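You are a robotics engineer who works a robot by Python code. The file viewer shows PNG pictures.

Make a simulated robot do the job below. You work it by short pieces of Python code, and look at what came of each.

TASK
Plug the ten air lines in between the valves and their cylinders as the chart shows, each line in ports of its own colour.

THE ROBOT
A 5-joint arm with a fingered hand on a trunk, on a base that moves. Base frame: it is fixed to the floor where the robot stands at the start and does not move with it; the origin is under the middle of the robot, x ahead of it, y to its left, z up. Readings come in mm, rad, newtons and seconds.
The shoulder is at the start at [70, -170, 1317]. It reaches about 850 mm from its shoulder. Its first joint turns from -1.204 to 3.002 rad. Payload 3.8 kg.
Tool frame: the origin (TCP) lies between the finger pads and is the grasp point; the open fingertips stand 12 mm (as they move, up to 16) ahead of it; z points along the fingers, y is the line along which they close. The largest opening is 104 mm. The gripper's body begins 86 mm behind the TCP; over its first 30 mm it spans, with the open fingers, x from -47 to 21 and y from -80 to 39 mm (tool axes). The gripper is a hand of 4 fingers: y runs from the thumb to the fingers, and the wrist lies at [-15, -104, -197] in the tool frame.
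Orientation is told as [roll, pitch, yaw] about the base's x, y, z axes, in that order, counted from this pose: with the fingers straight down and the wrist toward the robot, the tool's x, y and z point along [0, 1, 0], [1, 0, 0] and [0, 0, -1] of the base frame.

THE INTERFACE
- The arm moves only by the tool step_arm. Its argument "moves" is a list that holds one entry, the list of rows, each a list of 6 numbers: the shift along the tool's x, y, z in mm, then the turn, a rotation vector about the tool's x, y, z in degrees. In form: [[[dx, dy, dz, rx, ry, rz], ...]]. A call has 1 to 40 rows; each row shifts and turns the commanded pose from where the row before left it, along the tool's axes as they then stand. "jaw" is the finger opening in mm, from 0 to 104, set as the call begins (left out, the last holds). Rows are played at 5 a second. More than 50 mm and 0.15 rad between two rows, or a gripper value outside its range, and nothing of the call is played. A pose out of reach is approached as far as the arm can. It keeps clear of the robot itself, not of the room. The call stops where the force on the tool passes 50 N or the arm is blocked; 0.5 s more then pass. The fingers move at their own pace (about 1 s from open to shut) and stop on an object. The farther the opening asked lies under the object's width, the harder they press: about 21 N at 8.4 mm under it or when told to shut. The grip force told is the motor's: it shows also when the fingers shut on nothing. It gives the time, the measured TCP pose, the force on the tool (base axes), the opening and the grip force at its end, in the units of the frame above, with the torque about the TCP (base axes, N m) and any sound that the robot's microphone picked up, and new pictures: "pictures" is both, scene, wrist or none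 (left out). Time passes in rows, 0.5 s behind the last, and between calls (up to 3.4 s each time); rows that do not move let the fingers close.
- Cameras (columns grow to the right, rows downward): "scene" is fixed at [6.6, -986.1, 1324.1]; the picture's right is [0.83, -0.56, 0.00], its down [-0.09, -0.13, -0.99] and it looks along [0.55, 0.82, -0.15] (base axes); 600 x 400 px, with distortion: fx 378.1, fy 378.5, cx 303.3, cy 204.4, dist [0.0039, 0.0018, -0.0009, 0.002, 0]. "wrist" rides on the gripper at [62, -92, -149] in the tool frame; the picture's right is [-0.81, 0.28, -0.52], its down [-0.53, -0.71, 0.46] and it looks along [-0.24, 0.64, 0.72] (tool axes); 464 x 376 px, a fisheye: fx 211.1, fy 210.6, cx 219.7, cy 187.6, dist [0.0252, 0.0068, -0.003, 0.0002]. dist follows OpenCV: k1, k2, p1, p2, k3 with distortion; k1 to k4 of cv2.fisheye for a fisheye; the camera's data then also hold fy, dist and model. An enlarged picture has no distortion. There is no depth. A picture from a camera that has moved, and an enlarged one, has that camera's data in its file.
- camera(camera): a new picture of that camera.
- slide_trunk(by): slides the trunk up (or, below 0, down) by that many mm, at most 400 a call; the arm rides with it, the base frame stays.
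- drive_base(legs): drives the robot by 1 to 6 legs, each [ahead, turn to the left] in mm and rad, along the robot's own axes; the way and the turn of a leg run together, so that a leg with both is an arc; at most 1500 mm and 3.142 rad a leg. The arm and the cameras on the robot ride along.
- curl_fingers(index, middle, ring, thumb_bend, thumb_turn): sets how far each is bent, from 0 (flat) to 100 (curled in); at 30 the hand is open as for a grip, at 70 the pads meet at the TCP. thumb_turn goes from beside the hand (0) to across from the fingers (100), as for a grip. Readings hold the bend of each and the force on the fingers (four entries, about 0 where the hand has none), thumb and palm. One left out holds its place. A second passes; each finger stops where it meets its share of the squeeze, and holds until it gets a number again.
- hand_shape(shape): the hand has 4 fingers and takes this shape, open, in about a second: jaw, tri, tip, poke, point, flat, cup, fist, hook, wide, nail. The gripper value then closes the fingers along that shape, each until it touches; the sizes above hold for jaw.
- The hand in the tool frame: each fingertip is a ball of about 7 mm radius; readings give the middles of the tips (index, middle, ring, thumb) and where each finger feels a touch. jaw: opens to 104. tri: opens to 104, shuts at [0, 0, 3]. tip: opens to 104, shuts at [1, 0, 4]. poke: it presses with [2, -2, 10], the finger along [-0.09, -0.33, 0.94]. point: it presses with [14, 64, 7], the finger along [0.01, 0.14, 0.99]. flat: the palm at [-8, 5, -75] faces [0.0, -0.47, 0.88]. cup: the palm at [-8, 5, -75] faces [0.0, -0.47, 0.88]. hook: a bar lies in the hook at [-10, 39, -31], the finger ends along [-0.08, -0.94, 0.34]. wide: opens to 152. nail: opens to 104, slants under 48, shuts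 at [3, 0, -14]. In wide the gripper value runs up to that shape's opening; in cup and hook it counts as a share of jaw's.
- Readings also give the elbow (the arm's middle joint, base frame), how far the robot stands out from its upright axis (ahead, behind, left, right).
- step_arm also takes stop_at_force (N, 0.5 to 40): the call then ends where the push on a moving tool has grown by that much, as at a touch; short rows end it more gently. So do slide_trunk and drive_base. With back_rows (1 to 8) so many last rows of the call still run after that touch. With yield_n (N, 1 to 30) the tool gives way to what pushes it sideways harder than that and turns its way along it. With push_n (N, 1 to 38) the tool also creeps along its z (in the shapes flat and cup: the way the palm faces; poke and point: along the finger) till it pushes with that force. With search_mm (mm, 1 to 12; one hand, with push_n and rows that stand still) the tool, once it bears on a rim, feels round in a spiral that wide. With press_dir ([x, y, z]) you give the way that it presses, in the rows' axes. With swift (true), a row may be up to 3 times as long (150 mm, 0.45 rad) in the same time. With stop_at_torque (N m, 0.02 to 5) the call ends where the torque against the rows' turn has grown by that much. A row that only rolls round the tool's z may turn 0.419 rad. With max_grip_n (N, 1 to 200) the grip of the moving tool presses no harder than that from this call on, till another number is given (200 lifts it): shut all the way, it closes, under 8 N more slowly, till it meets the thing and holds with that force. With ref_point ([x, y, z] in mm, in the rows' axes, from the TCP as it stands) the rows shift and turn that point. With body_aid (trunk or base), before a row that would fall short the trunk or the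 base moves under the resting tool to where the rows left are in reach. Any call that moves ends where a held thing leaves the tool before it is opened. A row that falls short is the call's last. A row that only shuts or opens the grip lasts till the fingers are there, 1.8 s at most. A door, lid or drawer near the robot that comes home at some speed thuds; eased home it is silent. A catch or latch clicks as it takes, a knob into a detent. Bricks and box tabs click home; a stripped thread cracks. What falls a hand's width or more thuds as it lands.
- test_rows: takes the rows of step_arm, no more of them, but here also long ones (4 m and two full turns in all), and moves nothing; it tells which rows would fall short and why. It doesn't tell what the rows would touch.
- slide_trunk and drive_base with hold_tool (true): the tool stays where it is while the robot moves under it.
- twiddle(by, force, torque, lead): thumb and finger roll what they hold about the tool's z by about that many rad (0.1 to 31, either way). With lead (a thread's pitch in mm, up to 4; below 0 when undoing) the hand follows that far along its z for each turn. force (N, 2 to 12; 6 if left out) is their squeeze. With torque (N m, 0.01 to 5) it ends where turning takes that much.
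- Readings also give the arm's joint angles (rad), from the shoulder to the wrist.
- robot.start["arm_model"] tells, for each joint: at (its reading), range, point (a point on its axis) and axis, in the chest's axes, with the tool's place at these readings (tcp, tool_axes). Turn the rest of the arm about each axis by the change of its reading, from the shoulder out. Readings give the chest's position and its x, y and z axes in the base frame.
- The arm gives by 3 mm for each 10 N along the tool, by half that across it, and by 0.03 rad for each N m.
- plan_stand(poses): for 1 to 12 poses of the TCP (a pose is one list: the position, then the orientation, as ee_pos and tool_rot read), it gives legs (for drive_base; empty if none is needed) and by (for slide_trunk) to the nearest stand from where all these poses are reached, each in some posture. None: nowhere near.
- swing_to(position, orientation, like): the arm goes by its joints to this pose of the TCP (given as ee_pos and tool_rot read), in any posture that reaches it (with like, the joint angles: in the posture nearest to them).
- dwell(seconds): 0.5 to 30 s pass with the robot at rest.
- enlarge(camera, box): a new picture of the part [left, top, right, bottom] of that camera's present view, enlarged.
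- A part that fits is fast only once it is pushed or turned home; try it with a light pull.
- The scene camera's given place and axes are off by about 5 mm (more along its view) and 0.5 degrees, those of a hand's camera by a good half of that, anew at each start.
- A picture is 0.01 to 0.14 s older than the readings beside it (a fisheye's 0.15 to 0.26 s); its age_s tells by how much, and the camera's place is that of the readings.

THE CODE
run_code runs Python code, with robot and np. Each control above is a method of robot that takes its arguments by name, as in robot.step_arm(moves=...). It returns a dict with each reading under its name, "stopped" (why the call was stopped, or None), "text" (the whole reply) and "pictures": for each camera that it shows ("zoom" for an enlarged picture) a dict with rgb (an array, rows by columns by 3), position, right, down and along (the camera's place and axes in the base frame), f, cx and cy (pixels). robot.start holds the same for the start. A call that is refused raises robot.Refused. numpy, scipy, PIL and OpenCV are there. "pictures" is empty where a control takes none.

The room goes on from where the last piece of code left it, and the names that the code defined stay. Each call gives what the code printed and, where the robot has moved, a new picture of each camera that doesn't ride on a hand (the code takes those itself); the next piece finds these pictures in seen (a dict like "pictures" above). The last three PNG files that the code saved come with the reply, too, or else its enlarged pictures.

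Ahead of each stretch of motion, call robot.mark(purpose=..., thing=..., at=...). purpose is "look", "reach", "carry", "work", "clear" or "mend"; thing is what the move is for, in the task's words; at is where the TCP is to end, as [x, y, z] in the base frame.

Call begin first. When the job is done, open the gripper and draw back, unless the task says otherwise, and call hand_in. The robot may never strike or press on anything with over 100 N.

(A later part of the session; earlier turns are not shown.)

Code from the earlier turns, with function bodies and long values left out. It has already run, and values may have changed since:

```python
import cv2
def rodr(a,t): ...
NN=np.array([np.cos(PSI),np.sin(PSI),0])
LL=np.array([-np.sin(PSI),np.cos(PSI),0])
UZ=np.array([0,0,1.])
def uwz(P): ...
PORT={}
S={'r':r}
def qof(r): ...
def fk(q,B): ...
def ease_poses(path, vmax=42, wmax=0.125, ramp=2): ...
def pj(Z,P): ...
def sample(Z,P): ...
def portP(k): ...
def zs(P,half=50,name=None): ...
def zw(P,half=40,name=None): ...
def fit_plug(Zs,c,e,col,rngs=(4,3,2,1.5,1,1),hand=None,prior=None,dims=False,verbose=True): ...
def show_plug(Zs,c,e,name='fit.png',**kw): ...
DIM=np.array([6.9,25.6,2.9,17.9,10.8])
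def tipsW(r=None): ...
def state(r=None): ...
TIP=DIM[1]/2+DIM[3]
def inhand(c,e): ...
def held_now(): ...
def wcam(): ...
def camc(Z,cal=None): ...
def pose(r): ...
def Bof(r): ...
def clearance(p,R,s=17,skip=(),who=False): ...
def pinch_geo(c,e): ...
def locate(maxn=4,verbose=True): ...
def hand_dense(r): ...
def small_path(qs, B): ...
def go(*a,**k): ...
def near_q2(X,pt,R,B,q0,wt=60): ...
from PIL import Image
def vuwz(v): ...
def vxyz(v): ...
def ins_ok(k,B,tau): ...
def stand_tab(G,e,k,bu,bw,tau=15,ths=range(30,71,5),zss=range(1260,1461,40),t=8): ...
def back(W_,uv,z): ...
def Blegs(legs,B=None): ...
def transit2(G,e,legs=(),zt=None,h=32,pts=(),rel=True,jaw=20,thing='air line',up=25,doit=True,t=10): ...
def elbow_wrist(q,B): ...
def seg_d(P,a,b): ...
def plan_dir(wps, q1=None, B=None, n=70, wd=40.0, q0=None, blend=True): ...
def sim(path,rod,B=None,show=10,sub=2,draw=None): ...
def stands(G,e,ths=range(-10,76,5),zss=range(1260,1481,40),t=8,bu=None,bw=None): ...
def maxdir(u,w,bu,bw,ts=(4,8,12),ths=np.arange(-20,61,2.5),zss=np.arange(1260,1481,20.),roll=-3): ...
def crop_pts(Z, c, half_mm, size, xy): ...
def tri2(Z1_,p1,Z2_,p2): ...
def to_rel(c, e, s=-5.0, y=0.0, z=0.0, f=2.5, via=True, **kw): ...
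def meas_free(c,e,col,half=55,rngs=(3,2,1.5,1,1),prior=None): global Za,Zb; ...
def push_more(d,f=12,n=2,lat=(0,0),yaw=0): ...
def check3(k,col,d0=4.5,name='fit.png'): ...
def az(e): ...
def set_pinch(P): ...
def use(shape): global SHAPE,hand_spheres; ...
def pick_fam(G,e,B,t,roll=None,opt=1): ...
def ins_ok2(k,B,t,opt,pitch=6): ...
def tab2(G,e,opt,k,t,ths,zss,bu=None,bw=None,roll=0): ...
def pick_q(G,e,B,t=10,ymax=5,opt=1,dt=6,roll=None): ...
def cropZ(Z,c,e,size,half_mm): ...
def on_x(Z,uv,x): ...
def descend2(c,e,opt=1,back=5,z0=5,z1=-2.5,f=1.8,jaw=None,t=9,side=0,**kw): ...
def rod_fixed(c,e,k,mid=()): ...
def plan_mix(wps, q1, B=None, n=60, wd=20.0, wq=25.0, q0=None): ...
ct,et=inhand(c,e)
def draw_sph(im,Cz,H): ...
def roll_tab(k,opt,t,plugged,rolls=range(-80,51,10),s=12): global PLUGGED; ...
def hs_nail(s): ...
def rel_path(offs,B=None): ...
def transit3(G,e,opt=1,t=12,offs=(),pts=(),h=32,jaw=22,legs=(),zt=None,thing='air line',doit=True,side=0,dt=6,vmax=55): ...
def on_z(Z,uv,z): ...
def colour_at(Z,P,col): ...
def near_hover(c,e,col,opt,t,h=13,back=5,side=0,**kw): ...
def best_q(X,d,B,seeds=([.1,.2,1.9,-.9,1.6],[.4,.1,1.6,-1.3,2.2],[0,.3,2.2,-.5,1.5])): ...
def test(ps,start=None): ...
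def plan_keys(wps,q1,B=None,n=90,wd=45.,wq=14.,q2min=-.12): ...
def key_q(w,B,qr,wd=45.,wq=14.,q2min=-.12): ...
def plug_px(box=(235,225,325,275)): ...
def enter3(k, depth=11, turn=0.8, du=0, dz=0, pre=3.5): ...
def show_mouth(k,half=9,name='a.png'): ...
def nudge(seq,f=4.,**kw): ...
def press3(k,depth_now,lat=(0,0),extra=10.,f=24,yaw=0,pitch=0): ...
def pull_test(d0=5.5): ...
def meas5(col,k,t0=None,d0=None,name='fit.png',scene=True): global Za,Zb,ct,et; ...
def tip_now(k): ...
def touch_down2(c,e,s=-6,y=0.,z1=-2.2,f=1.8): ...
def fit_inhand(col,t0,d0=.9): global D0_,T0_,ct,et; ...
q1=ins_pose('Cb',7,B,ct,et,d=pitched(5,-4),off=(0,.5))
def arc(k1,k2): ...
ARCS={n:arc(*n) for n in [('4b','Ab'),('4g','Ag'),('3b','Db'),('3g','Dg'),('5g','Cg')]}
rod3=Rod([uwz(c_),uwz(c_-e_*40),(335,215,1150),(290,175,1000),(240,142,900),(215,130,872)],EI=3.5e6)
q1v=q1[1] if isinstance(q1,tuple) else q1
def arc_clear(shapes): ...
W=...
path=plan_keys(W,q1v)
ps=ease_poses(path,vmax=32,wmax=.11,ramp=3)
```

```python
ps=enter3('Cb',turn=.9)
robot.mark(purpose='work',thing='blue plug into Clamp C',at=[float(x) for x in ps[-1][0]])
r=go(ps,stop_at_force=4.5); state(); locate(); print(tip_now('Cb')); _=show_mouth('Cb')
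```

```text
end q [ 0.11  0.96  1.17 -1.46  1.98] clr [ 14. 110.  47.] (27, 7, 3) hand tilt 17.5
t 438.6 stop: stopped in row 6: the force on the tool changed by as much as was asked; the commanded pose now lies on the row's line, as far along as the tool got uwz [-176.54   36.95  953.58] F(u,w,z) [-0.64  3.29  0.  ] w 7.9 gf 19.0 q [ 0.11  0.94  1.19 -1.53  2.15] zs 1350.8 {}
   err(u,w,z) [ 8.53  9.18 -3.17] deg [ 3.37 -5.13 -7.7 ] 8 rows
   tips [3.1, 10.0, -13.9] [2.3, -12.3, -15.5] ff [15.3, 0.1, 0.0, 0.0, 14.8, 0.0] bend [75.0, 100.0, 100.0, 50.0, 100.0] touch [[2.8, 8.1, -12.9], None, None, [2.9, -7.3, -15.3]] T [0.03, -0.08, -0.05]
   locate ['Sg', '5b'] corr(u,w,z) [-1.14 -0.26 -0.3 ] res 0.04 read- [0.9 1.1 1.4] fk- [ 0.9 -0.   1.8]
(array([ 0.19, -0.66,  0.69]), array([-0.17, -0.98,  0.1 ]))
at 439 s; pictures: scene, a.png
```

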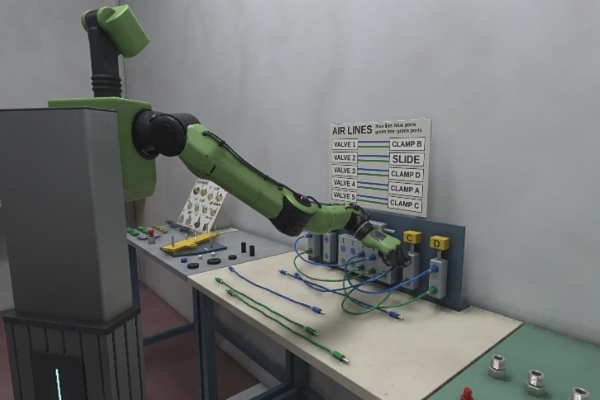

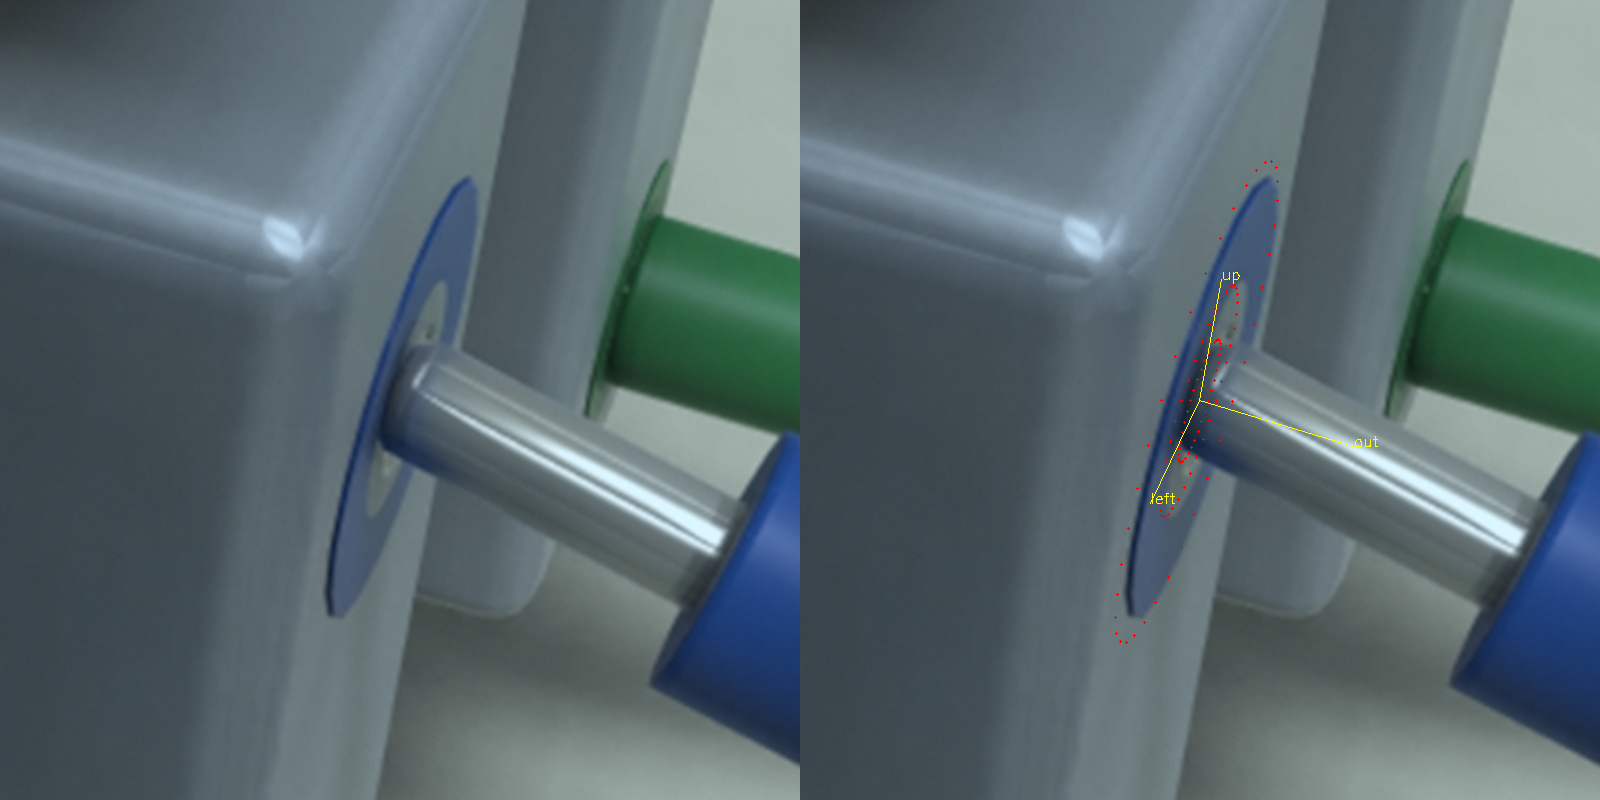

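```python
c,e=meas5('b','Cb')
Z=zs(portP('Cb'),14); Image.fromarray(Z['rgb']).resize((900,594),Image.BICUBIC).save('b.png'); print(pj(Z,portP('Cb')),Z['rgb'].shape)
o,M=camc(wcam()); print('cam',uwz(o)-[-180,0,970.5])
r=robot.dwell(seconds=.5); print(vuwz(np.array(r['contact_force'])))
```

```text
et [0.95 0.13 0.3 ] e [-0.18 -0.98  0.1 ] off-axis 11.9 s,y,d [-8.7 -0.   0.8] TIP [-0.49  0.72  0.12]
[300.84 202.03] (396, 600, 3)
cam [133.01  24.31 120.62]
[ 0.04  3.11 -0.6 ]
at 439 s; pictures: scene, fit.png, b.png
```

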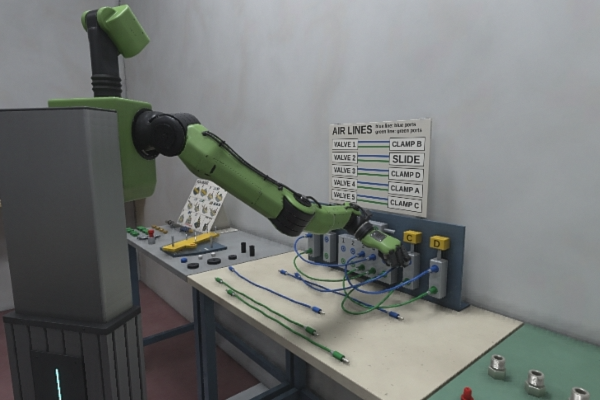

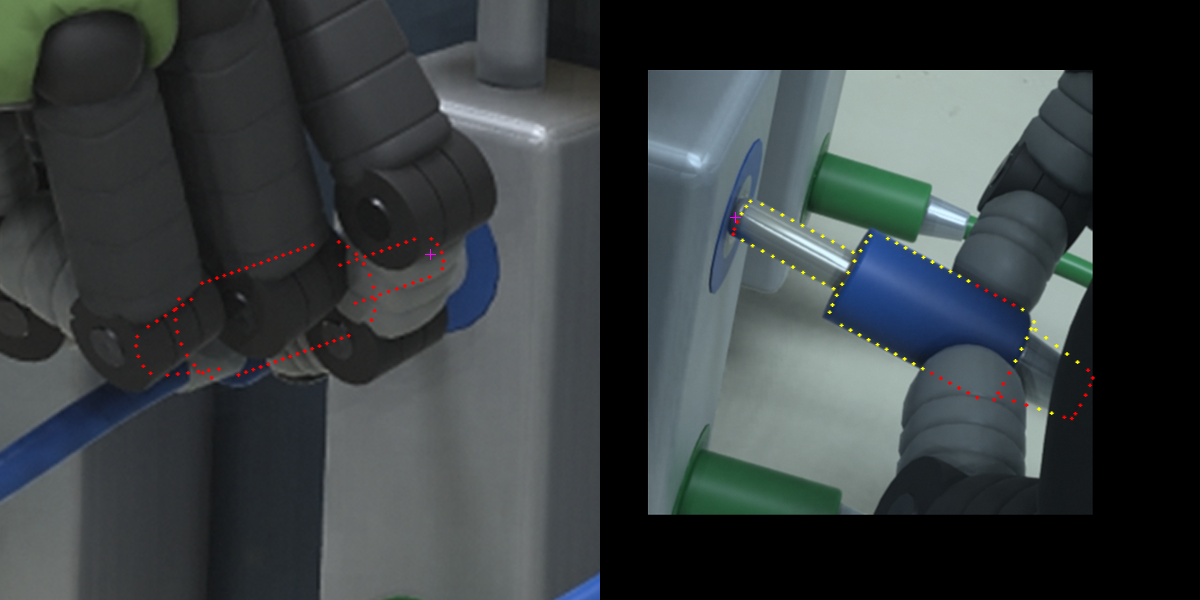

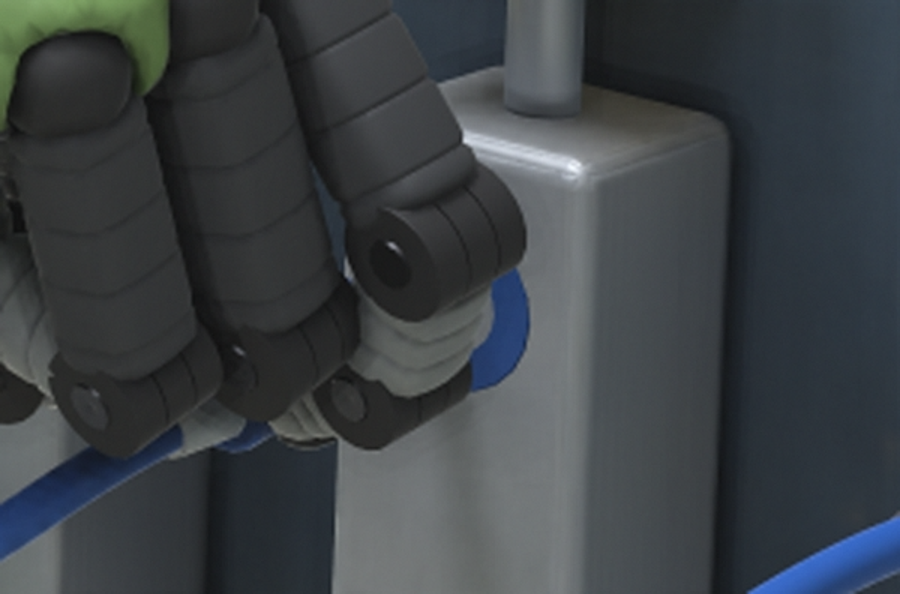

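```python
def straighten(k,off=(0,0),depths=(0,1.5,3.5,6,8),n=3,turn=1.,w0=.6):
    B=Bof(S['r']); c,e=held_now(); T0=c+e*TIP; P=portP(k)+off[0]*LL+off[1]*UZ; R=pose(S['r'])[1]; q=qof(S['r']); tp=ct+et*TIP; qs=[]
    ax=np.cross(e,NN); ang=np.arcsin(np.linalg.norm(ax)); ax/=np.linalg.norm(ax)
    for i in range(n): f=(i+1)/n; q=near_q2(T0+(P-NN*w0-T0)*f,tp,rodr(ax,ang*f*turn)@R,B,q); qs.append(q)
    for d in depths: q=near_q2(P+NN*d,tp,rodr(ax,ang*turn)@R,B,q); qs.append(q)
    ps=small_path(qs,B); print('   end q',q,'e',vuwz(ps[-1][1]@et),'clr',np.round(clearance(*ps[-1],10))); return ps
ps=straighten('Cb',off=(-.8,-.6),turn=.9)
r=go(ps,stop_at_force=3.); state(); locate(); print(tip_now('Cb')); _=show_mouth('Cb')
```

```text
end q [ 0.1   0.96  1.17 -1.46  1.99] e [-0.04 -1.    0.02] clr [ 15. 109.  47.]
t 440.8 stop: stopped in row 6: the force on the tool changed by as much as was asked; the commanded pose now lies on the row's line, as far along as the tool got uwz [-183.51   38.16  954.08] F(u,w,z) [-0.4   3.67  0.  ] w 7.9 gf 19.1 q [ 0.07  0.96  1.22 -1.48  2.02] zs 1350.8 {}
   err(u,w,z) [ 0.2   8.8  -1.76] deg [-0.84 -0.5  -0.3 ] 8 rows
   tips [3.1, 10.0, -13.9] [2.3, -12.3, -15.5] ff [15.5, 0.0, 0.0, 0.1, 15.0, 0.0] bend [75.0, 100.0, 100.0, 50.0, 100.0] touch [[3.0, 5.9, -13.2], None, None, [2.8, -7.2, -15.0]] T [0.04, -0.03, -0.07]
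   locate ['5b'] corr(u,w,z) [-0.03 -0.42  1.98] res 0.01 read- [2.4 1.  1.2] fk- [1.5 0.5 1.1]
(array([-0.61,  0.49, -0.18]), array([-0.04, -1.  ,  0.03]))
at 441 s; pictures: scene, a.png
```

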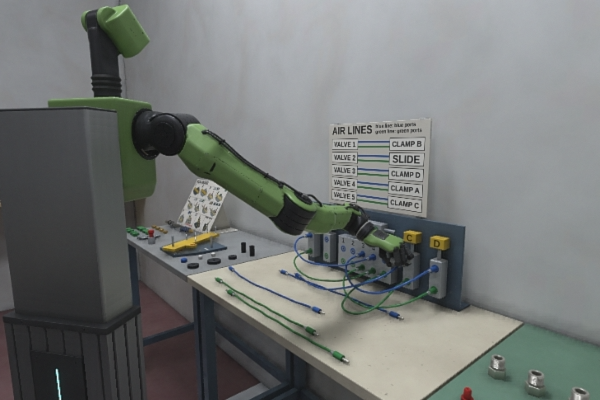

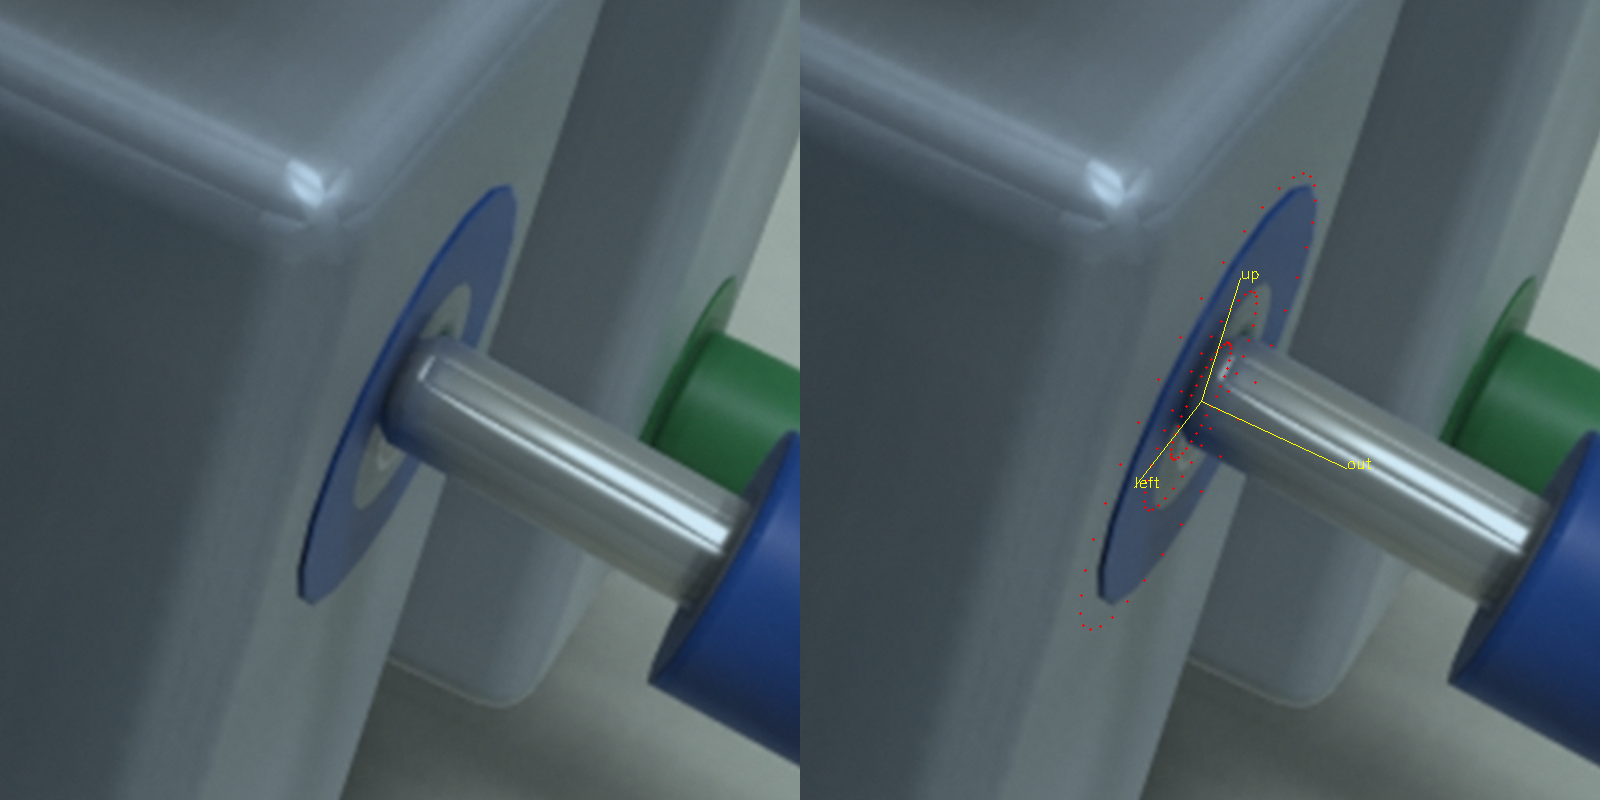

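```python
r=nudge([(-.5,1.2,-.6),(-1.4,1.0,-1.8),(-1.4,-.6,-1.8),(-1.4,-2.5,-1.8),(-1.4,-5,-1.8),(-1.4,-8,-1.8)],f=5.); print(tip_now('Cb')); _=show_mouth('Cb')
```

```text
t 442.4 stop: stopped in row 6: the force on the tool changed by as much as was asked; the commanded pose now lies on the row's line, as far along as the tool got uwz [-184.58   37.34  951.97] F(u,w,z) [-0.28  4.76  0.  ] w 7.8 gf 18.9 q [ 0.07  0.96  1.2  -1.47  2.02] zs 1350.8 {}
   err(u,w,z) [ 0.14  7.54 -2.25] deg [-0.78 -0.11 -0.07] 6 rows
   tips [3.1, 10.0, -13.9] [2.3, -12.3, -15.5] ff [16.3, 0.1, 0.0, 0.1, 15.7, 0.0] bend [74.0, 100.0, 100.0, 50.0, 100.0] touch [[3.6, 6.1, -13.4], None, None, [2.7, -6.7, -15.1]] T [0.03, -0.06, 0.03]
   locate ['5b'] corr(u,w,z) [-0.23 -0.52  1.15] res 0.01 read- [2.2 0.4 0.8] fk- [1.2 0.2 0.8]
(array([-1.71, -0.44, -3.19]), array([-0.04, -1.  ,  0.02]))
at 442 s; pictures: scene, a.png
```

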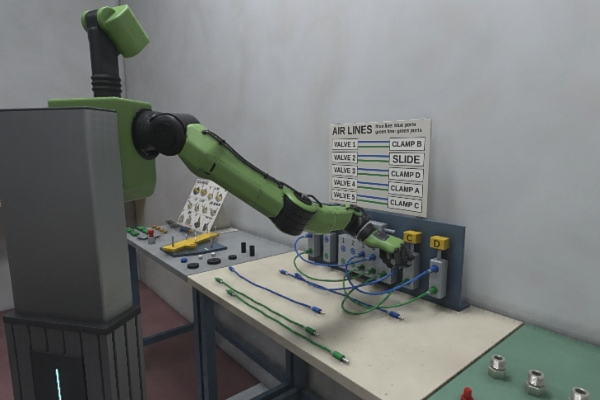

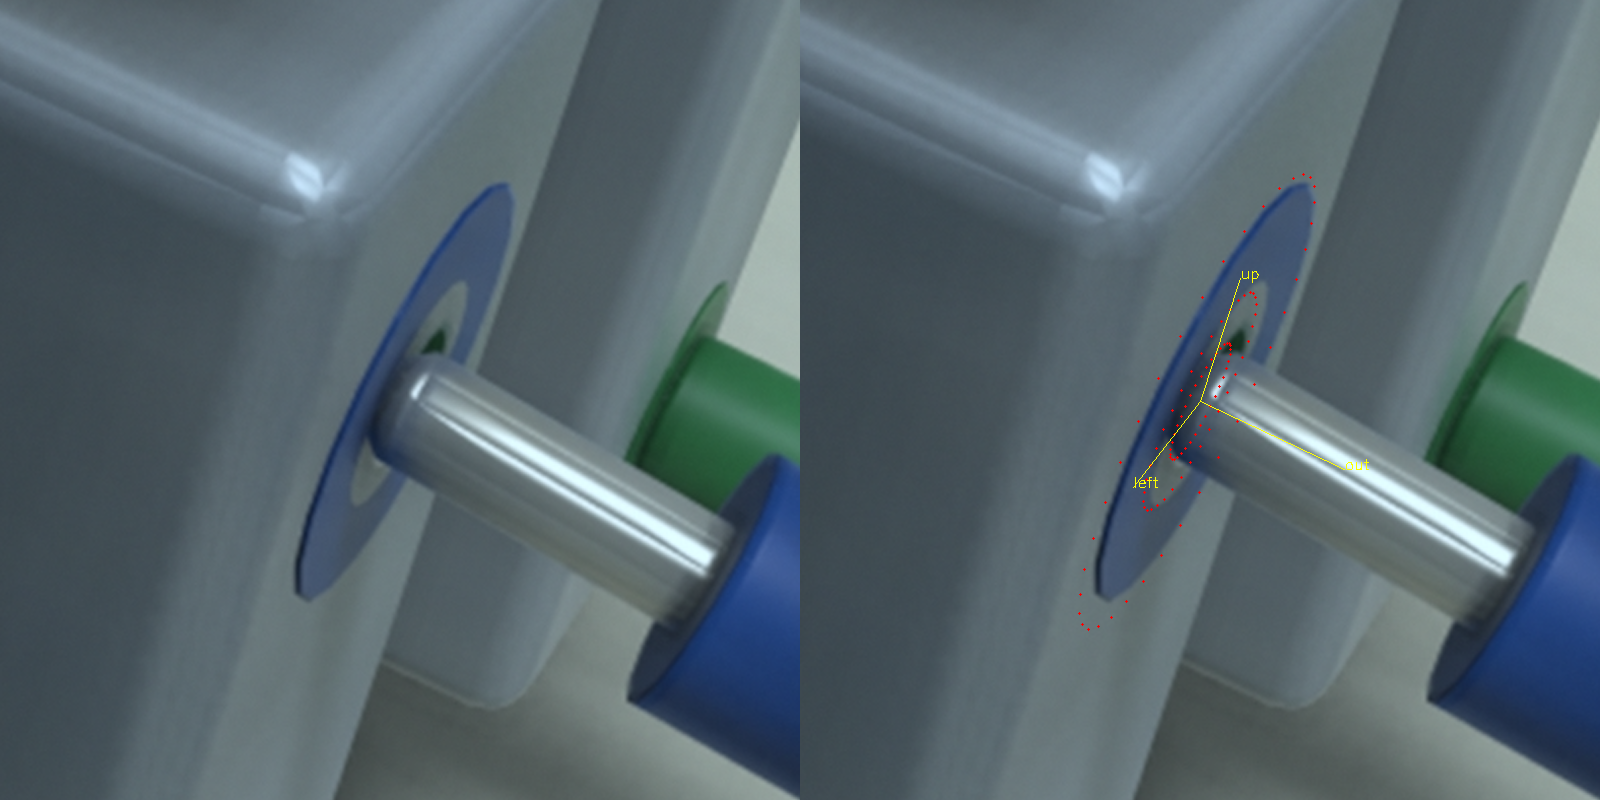

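```python
print(TIP,DIM)
c,e=meas5('b','Cb')
```

```text
30.7 [ 6.9 25.6  2.9 17.9 10.8]
   et [0.94 0.16 0.3 ] e [-0.07 -1.    0.03] off-axis 4.4 s,y,d [-7.8  0.   0.8] TIP [-2.88  0.55 -2.95]
at 442 s; pictures: fit.png
```

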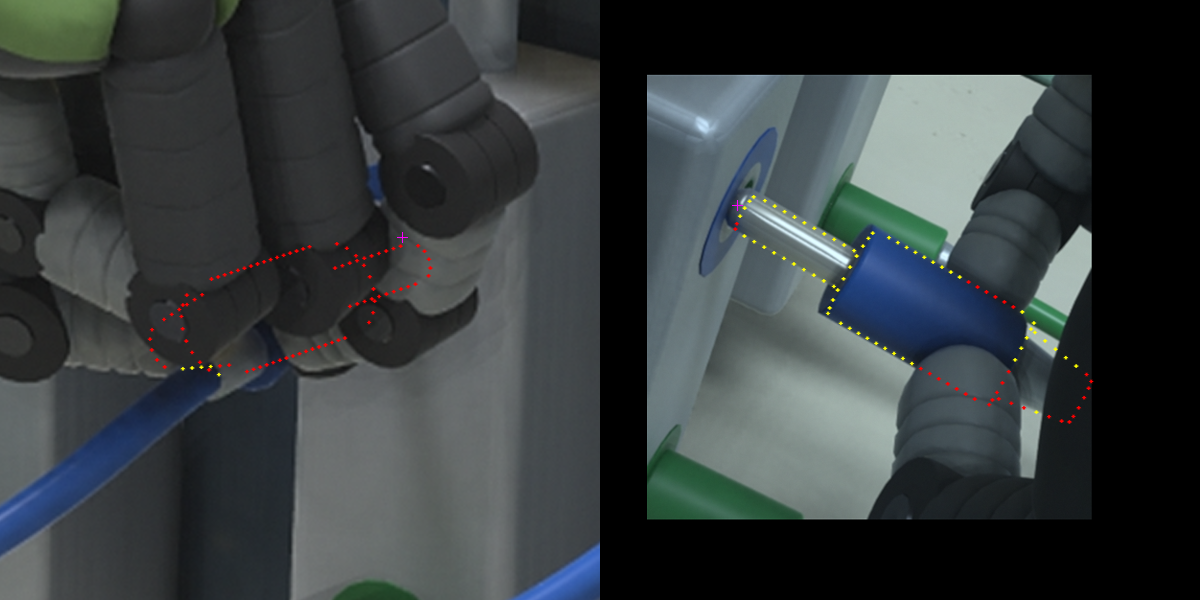

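```python
c,e=held_now(); Za=zs(c,20); Zb=zw(c+8*e,24); hd=hand_dense(S['r'])
o,M=camc(wcam()); los=(o-c)/np.linalg.norm(o-c); print('los',vuwz(los))
T=c+e*TIP
def cand(a,ang):
    e2=e+los*np.tan(np.radians(ang)); e2/=np.linalg.norm(e2); return T+los*a-e2*TIP,e2
ims=[]
for a,ang in ((5,10),(5,16)):
    c2,e2=cand(a,ang); c2,e2=fit_plug([Zb],c2,e2,'b',hand=(hd[0],hd[1]*.95),rngs=(2,1.5,1,1),prior=lambda c,e:np.array([(uwz(c+e*TIP)[1]-.9)/.15]))
    print(uwz(c2+e2*TIP)-[-180,0,970.5],np.round(pinch_geo(c2,e2),1),inhand(c2,e2))
show_plug([Za,Zb],c2,e2,name='fit.png',size=800,hand=hd,half_mm=34,extra=list(tipsW())+[portP('Cb')])
```

```text
los [0.76 0.   0.65]
  fit c [ 858.2  -247.81  967.49] uwz [-179.42   29.93  967.49] e(u,w,z) [0.189, -0.946, 0.264] n [56] med 0.08 sd [0.14 0.73 0.62 0.45 0.34]
[6.39 0.89 5.1 ] [-8.7  0.8  2.3] (array([ 11.41,  -0.59, -12.37]), array([ 1.  , -0.03,  0.  ]))
  fit c [ 858.19 -247.74  967.54] uwz [-179.35   29.92  967.54] e(u,w,z) [0.189, -0.945, 0.265] n [56] med 0.09 sd [0.14 0.78 0.66 0.46 0.35]
[6.45 0.9  5.19] [-8.7  0.8  2.2] (array([ 11.45,  -0.64, -12.43]), array([ 1.  , -0.03,  0.  ]))
at 442 s; pictures: fit.png
```

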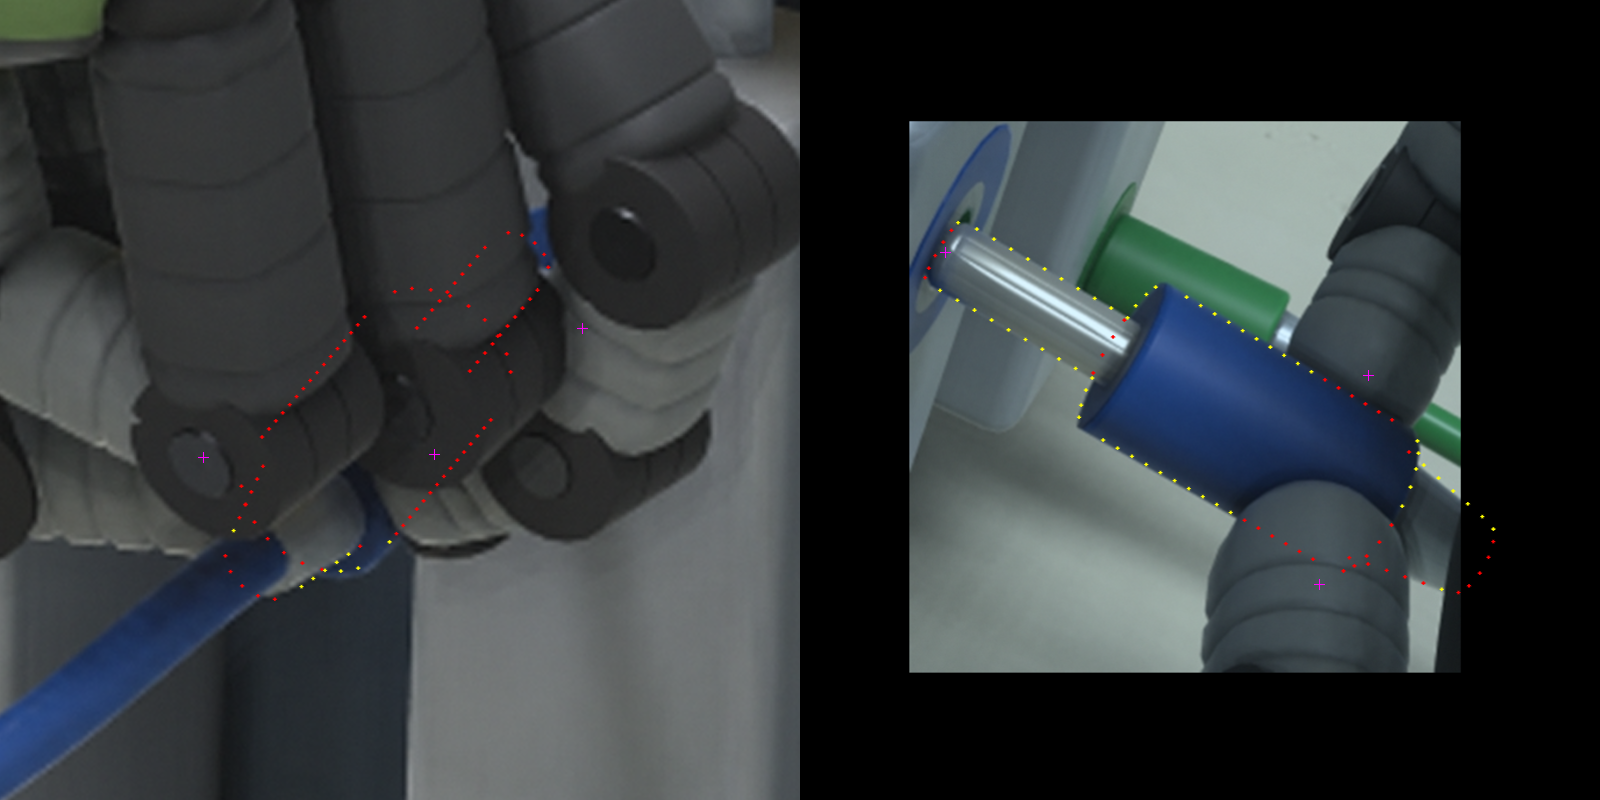

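```python
ct,et=inhand(c2,e2); c,e=held_now()
B=Bof(S['r']); R=pose(S['r'])[1]; tp=ct+et*TIP
ax=np.cross(e,NN); ang=np.arcsin(np.linalg.norm(ax)); ax/=np.linalg.norm(ax)
for f in (.5,.7,.85,1):
    for w in (3,-1,-6):
        q=near_q2(portP('Cb')-NN*w,tp,rodr(ax,ang*f)@R,B,qof(S['r'])); p_,R_=fk(q,B)
        print(f,w,q,'e',vuwz(R_@et),'clr',np.round(clearance(p_,R_,10)),clearance(p_,R_,10,who=True))
```

```text
0.5 3 [ 0.22  0.93  1.07 -1.55  1.87] e [ 0.1  -0.98  0.14] clr [  3. 107.  43.] (27, 7, 3)
0.5 -1 [ 0.23  0.93  1.05 -1.54  1.86] e [ 0.11 -0.98  0.14] clr [  3. 107.  42.] (27, 7, 3)
0.5 -6 [ 0.25  0.93  1.02 -1.52  1.84] e [ 0.11 -0.98  0.15] clr [  4. 108.  41.] (27, 7, 3)
0.7 3 [ 0.28  0.92  1.02 -1.58  1.81] e [ 0.07 -0.99  0.09] clr [  4. 110.  44.] (27, 7, 3)
0.7 -1 [ 0.29  0.92  1.   -1.57  1.8 ] e [ 0.08 -0.99  0.1 ] clr [  5. 110.  43.] (27, 7, 3)
0.7 -6 [ 0.31  0.92  0.97 -1.54  1.79] e [ 0.08 -0.99  0.1 ] clr [  6. 110.  42.] (27, 7, 3)
0.85 3 [ 0.32  0.91  0.98 -1.6   1.78] e [ 0.06 -1.    0.06] clr [  6. 112.  45.] (27, 7, 3)
0.85 -1 [ 0.34  0.91  0.96 -1.58  1.77] e [ 0.06 -1.    0.07] clr [  7. 112.  43.] (27, 7, 3)
0.85 -6 [ 0.35  0.91  0.93 -1.56  1.75] e [ 0.07 -1.    0.07] clr [  3. 112.  42.] (27, 7, 3)
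1 3 [ 0.36  0.91  0.94 -1.61  1.74] e [ 0.04 -1.    0.03] clr [  4. 113.  45.] (27, 7, 3)
1 -1 [ 0.38  0.91  0.91 -1.59  1.73] e [ 0.04 -1.    0.04] clr [  1. 113.  43.] (27, 7, 3)
1 -6 [ 0.39  0.91  0.89 -1.57  1.72] e [ 0.05 -1.    0.05] clr [ -2. 114.  42.] (27, 7, 3)
at 442 s; pictures: none, as the robot has not moved
```

```python
def meas6(col,k,d0=None,sd=.7,st=.12,name='fit.png',both=False,starts=(0,8,-8)):
    global ct,et,Za,Zb
    c,e=held_now(); d0=pinch_geo(c,e)[2] if d0 is None else d0; t0=et[2]; Za=zs(c,20); Zb=zw(c+8*e,26); Ch,rh=hand_dense(S['r']); off=np.array([PORT[k][0],0,PORT[k][1]]); s0=pinch_geo(c,e)[0]
    def pr(c,e): s,y,d=pinch_geo(c,e); return np.array([(inhand(c,e)[1][2]-t0)/st,(d-d0)/sd,(y-.3)/1.])
    Ry=pose(S['r'])[1][:,1]; F=[]
    for a in starts:
        e2=rodr(Ry,np.radians(a))@e; c2=c+e*s0-e2*s0
        c1,e1=fit_plug([Zb],c2,e2,col,hand=(Ch,rh*.95),rngs=(6,5,4,3,2,1.5,1,1),prior=pr,verbose=False)
        if both: c1,e1=fit_plug([Za,Zb],c1,e1,col,hand=(Ch,rh*.95),rngs=(1.5,1,1),prior=pr,verbose=False)
        F.append((c1,e1)); print('   et',inhand(c1,e1)[1],'e',np.round(vuwz(e1),3),'off-axis',round(float(np.degrees(np.arccos(e1@NN))),1),'s,y,d',np.round(pinch_geo(c1,e1),1),'TIP',uwz(c1+e1*TIP)-off)
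    c1,e1=F[np.argsort([inhand(*f)[1][2] for f in F])[len(F)//2]]; ct,et=inhand(c1,e1)
    show_plug([Za,Zb],c1,e1,name=name,size=700,hand=(Ch,rh),half_mm=36,extra=[portP(k)]); return c1,e1
B=Bof(S['r']); R=pose(S['r'])[1]; q=qof(S['r']); T0=c+e*TIP; qs=[]; P_=portP('Cb')-NN*3.8
for f,X in ((0,T0-NN*2.2),(.2,T0-NN*3+(P_-T0+NN*3)*.3),(.45,T0-NN*3+(P_-T0+NN*3)*.7),(.62,P_)):
    q=near_q2(X,tp,rodr(ax,ang*f)@R,B,q); qs.append(q)
ps=small_path(qs,B)
robot.mark(purpose='mend',thing='blue plug into Clamp C',at=[float(x) for x in ps[-1][0]])
r=go(ps); state(); locate(); c,e=meas6('b','Cb',d0=1.6)
```

```text
t 443.9 stop: None uwz [-186.55   42.88  953.72] F(u,w,z) [0.22 1.08 0.1 ] w 8.0 gf 19.3 q [ 0.25  0.93  1.04 -1.58  1.83] zs 1350.2 {}
   err(u,w,z) [-0.03 -1.03 -0.15] deg [-0.03  0.08 -0.19] 4 rows
   tips [3.1, 10.0, -13.9] [2.3, -12.3, -15.5] ff [15.0, 0.0, 0.1, 0.1, 15.1, 0.0] bend [75.0, 100.0, 100.0, 50.0, 100.0] touch [[2.8, 6.0, -13.3], None, None, [3.5, -6.7, -14.5]] T [-0.01, -0.02, -0.03]
   locate [] corr(u,w,z) [ 0.33 -0.46  0.77] res None read- [0.4 0.4 0.6] fk- [ 0.  -0.1  0.2]
   et [0.97 0.07 0.22] e [-0.06 -0.99 -0.08] off-axis 5.6 s,y,d [-9.8 -0.6  0.6] TIP [-3.83  1.37 -5.57]
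   et [0.98 0.06 0.21] e [-0.06 -1.   -0.07] off-axis 5.1 s,y,d [-9.8 -0.4  0.9] TIP [-3.82  1.38 -5.53]
   et [0.98 0.06 0.21] e [-0.06 -1.   -0.07] off-axis 5.2 s,y,d [-9.8 -0.4  1. ] TIP [-3.98  1.41 -5.67]
at 444 s; pictures: scene, fit.png
```

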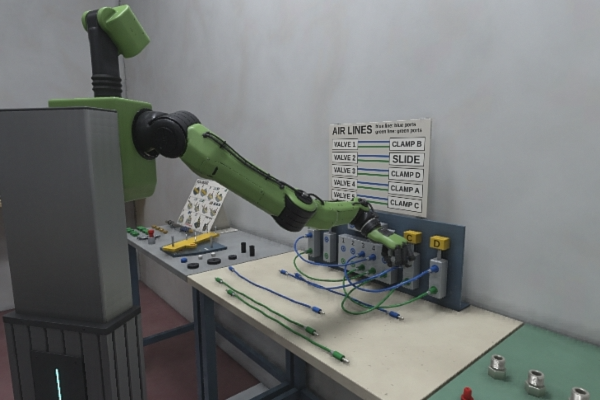

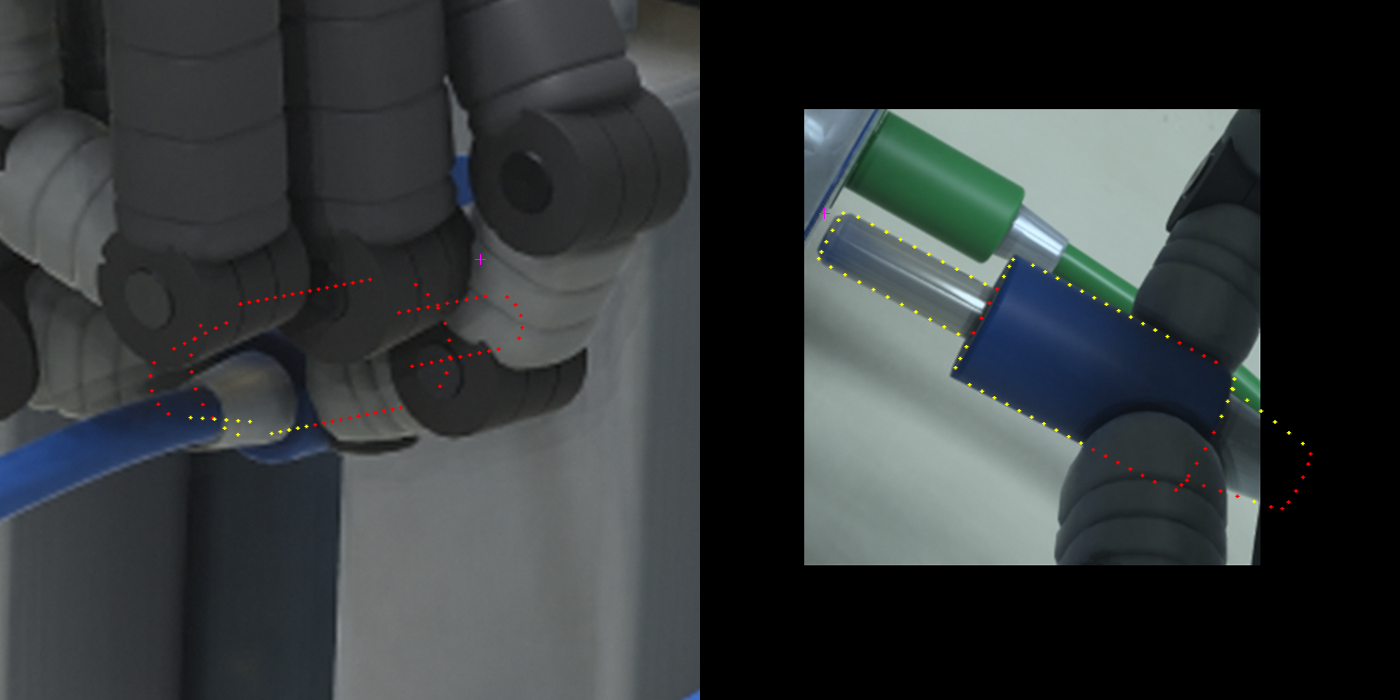

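```python
def rect(Z,c,e,s0=-14,s1=34,hw=10,k=24):
    o,M=camc(Z); los=(o-c-12.8*e); los/=np.linalg.norm(los); b=np.cross(e,los); b/=np.linalg.norm(b); a=np.cross(los,b); F=c+12.8*e
    ss=np.arange(s0,s1,1/k)-12.8; yy=np.arange(-hw,hw,1/k)
    return sample(Z,F+ss[None,:,None]*a+yy[:,None,None]*b).astype(np.uint8),np.degrees(np.arcsin(e@los))
Zc=zw(c+14*e,18); im,th=rect(Zc,c,e,s0=0,s1=34,k=36); print('model angle to camera',th)
im=np.clip((im.astype(float)/255)**.7*255,0,255).astype(np.uint8).copy()
for s in range(0,34,2): cv2.line(im,(s*36,0),(s*36,10),(255,0,0),1); cv2.putText(im,str(s),(s*36,24),0,.4,(255,0,0))
Image.fromarray(im).save('a.png')
```

```text
model angle to camera 0.6587591931597698
at 444 s; pictures: a.png
```

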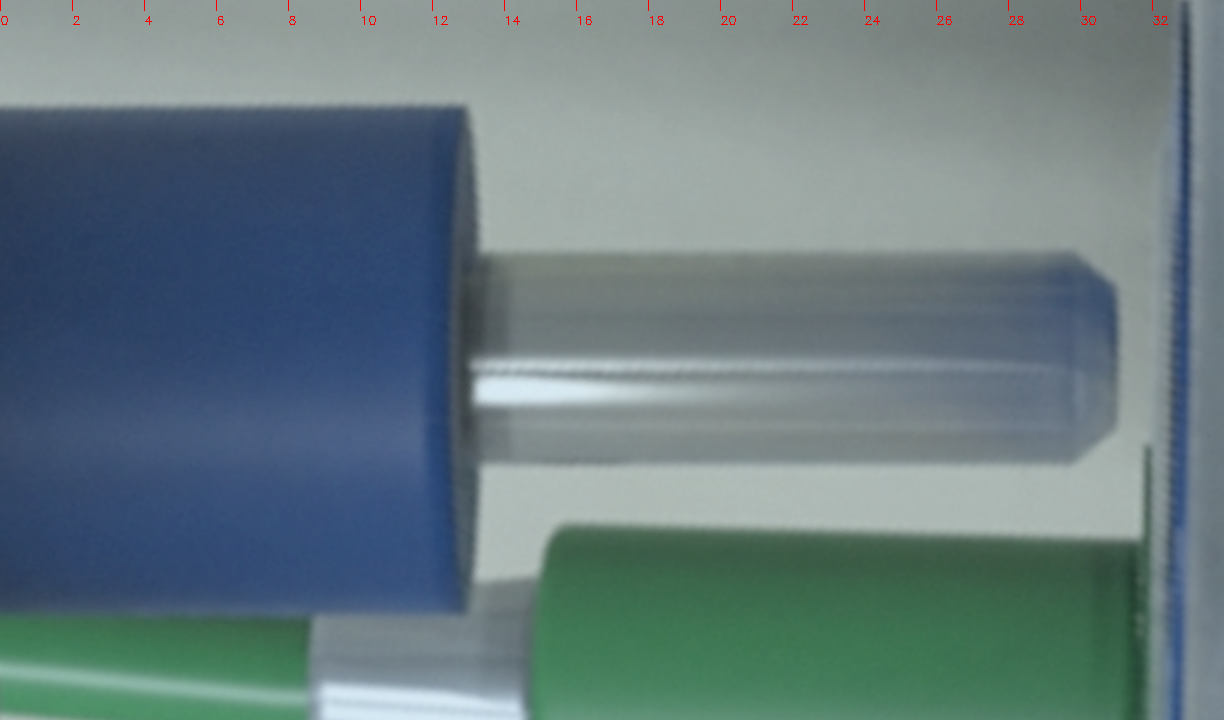

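```python
def tilt_to(th,show=False):
    # turn the held plug about the pinch so that it stands at th degrees to the camera's sight line
    global ct,et
    c,e=held_now(); s0=pinch_geo(c,e)[0]; o=camc(wcam())[0]; G=c+e*s0
    for _ in range(3):
        los=o-c-12.8*e; los/=np.linalg.norm(los); ax=np.cross(e,los); ax/=np.linalg.norm(ax); e=rodr(ax,np.radians(th)-np.arcsin(e@los))@e; c=G-e*s0
    ct,et=inhand(c,e); return c,e
def rim(c,e,name='a.png',k=36):
    Zc=zw(c+14*e,18); im,th=rect(Zc,c,e,s0=0,s1=36,k=k); print('   model angle to camera %.1f -> sagitta %.1f px (%.2f px/deg)'%(th,7*k*np.sin(np.radians(th)),7*k*np.pi/180))
    im=np.clip((im.astype(float)/255)**.7*255,0,255).astype(np.uint8).copy()
    for s in range(0,36,2): cv2.line(im,(s*k,0),(s*k,10),(255,0,0),1); cv2.putText(im,str(s*k),(s*k,24),0,.4,(255,0,0))
    Image.fromarray(im).save(name)
c,e=tilt_to(3.8); print(et,tip_now('Cb'))
B=Bof(S['r']); R=pose(S['r'])[1]; q=qof(S['r']); tp=ct+et*TIP; T0=c+e*TIP; qs=[]
bias=vxyz([-1.9,0,-1.8]); P_=portP('Cb')-NN*3.8-bias
for f,g in ((.3,.15),(.7,.6),(1,1)):
    X=T0+(P_-T0)*g-NN*2*np.sin(np.pi*f)*.7; q=near_q2(X,tp,rodr(ax,-np.radians(7)*f)@R,B,q); qs.append(q)
ps=small_path(qs,B); print(vuwz(ps[-1][1]@et),clearance(*ps[-1],10))
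r=go(ps); state(); locate(); c,e=meas6('b','Cb',d0=.9,sd=.3,st=.02,starts=(0,)); rim(c,e)
```

```text
[0.99 0.03 0.17] (array([-2.34,  1.27, -4.19]), array([-0.02, -1.  , -0.03]))
[ 0.04 -1.    0.07] (12.343344988760535, 109.59606712725534, 49.07431004918018)
t 444.8 stop: None uwz [-185.07   44.46  955.51] F(u,w,z) [-0.07  0.31 -0.7 ] w 8.0 gf 19.0 q [ 0.12  0.95  1.18 -1.55  1.96] zs 1350.2 {}
   err(u,w,z) [-0.28  1.21 -1.14] deg [ 0.12 -0.08 -0.19] 3 rows
   tips [3.1, 10.0, -13.9] [2.3, -12.3, -15.5] ff [14.9, 0.0, 0.1, 0.1, 15.0, 0.1] bend [75.0, 100.0, 100.0, 50.0, 100.0] touch [[3.6, 6.9, -12.5], None, None, [2.7, -6.9, -15.4]] T [-0.01, -0.03, -0.01]
   locate ['5b', 'Cb'] corr(u,w,z) [-2.28 -1.43 -1.35] res 0.13 read- [-0.2  1.5  3.1] fk- [0.  2.5 3.4]
   et [0.98 0.05 0.2 ] e [ 0.01 -1.    0.04] off-axis 2.1 s,y,d [-9.9 -0.3  0.9] TIP [-1.91  3.61 -1.91]
   model angle to camera 1.2 -> sagitta 5.5 px (4.40 px/deg)
at 445 s; pictures: scene, fit.png, a.png
```

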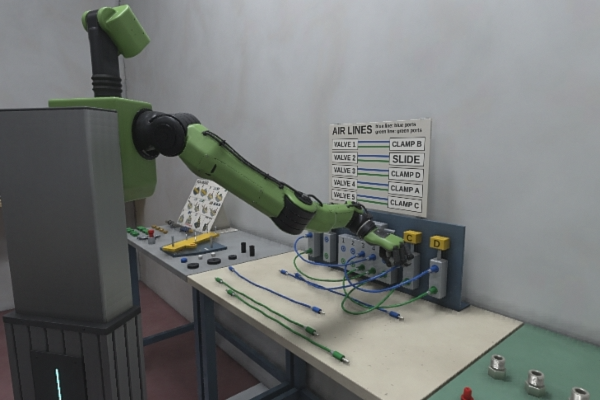

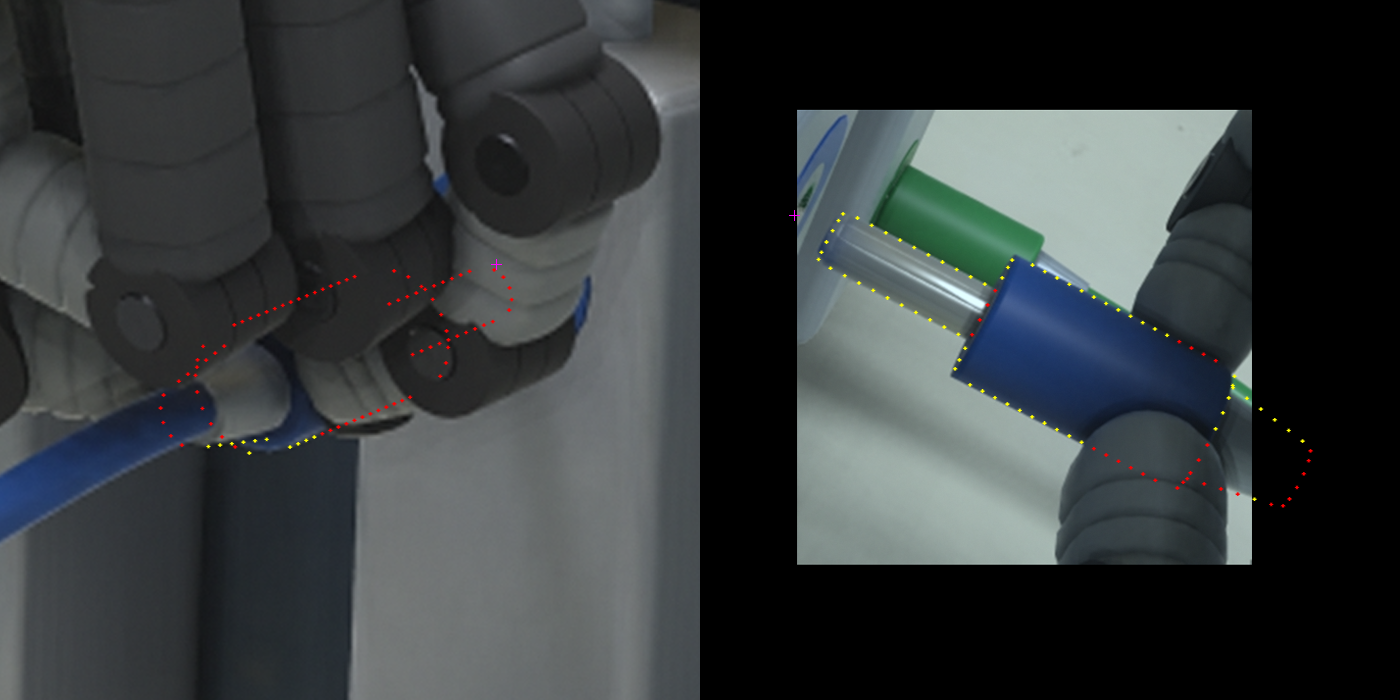

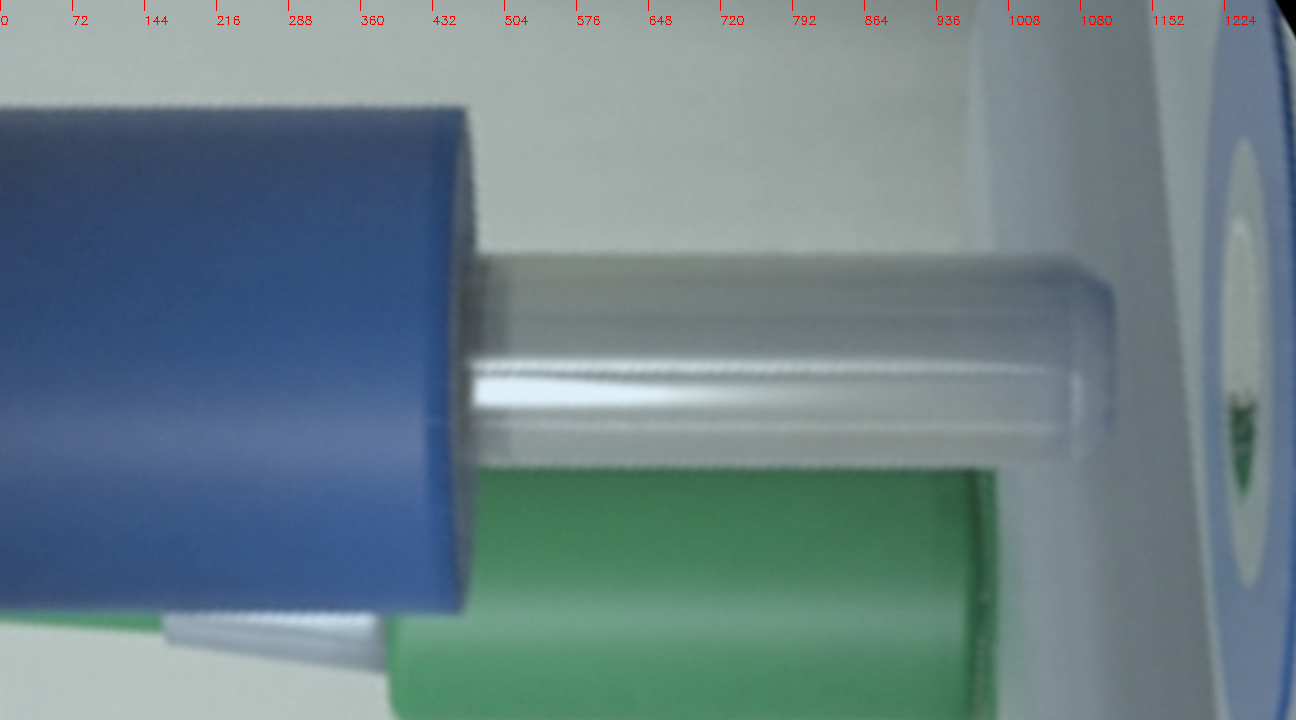

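```python
c,e=tilt_to(3.5); print(et,tip_now('Cb'))
ps=enter3('Cb',turn=0.,du=-.4)
robot.mark(purpose='work',thing='blue plug into Clamp C',at=[float(x) for x in ps[-1][0]])
r=go(ps,stop_at_force=4.5); state(); locate(); print(tip_now('Cb')); _=show_mouth('Cb')
```

```text
[0.98 0.03 0.17] (array([-0.69,  3.68, -0.89]), array([ 0.04, -1.  ,  0.06]))
   end q [ 0.18  0.94  1.12 -1.51  1.92] clr [  9. 111.  47.] (27, 7, 3) hand tilt 14.1
t 446.9 stop: stopped in row 7: the force on the tool changed by as much as was asked; the commanded pose now lies on the row's line, as far along as the tool got uwz [-183.56   30.89  958.45] F(u,w,z) [-1.35 -1.26 -1.1 ] w 7.9 gf 18.9 q [ 0.17  0.95  1.13 -1.51  1.92] zs 1350.2 {}
   err(u,w,z) [1.13 2.32 1.15] deg [-0.49  0.28  0.27] 7 rows
   tips [3.1, 10.0, -13.9] [4.4, -11.4, -15.8] ff [15.2, 0.0, 0.0, 0.1, 14.8, 0.0] bend [74.0, 100.0, 100.0, 50.0, 100.0] touch [[4.4, 6.3, -12.2], None, None, [3.0, -7.0, -14.6]] T [0.03, 0.05, -0.07]
   locate [] corr(u,w,z) [ 0.13 -1.2   1.12] res None read- [ 1.3  0.1 -0.1] fk- [-0.1  0.2  1.2]
(array([ 3.36, -9.82,  4.57]), array([ 0.05, -1.  ,  0.06]))
at 447 s; pictures: scene, a.png
```

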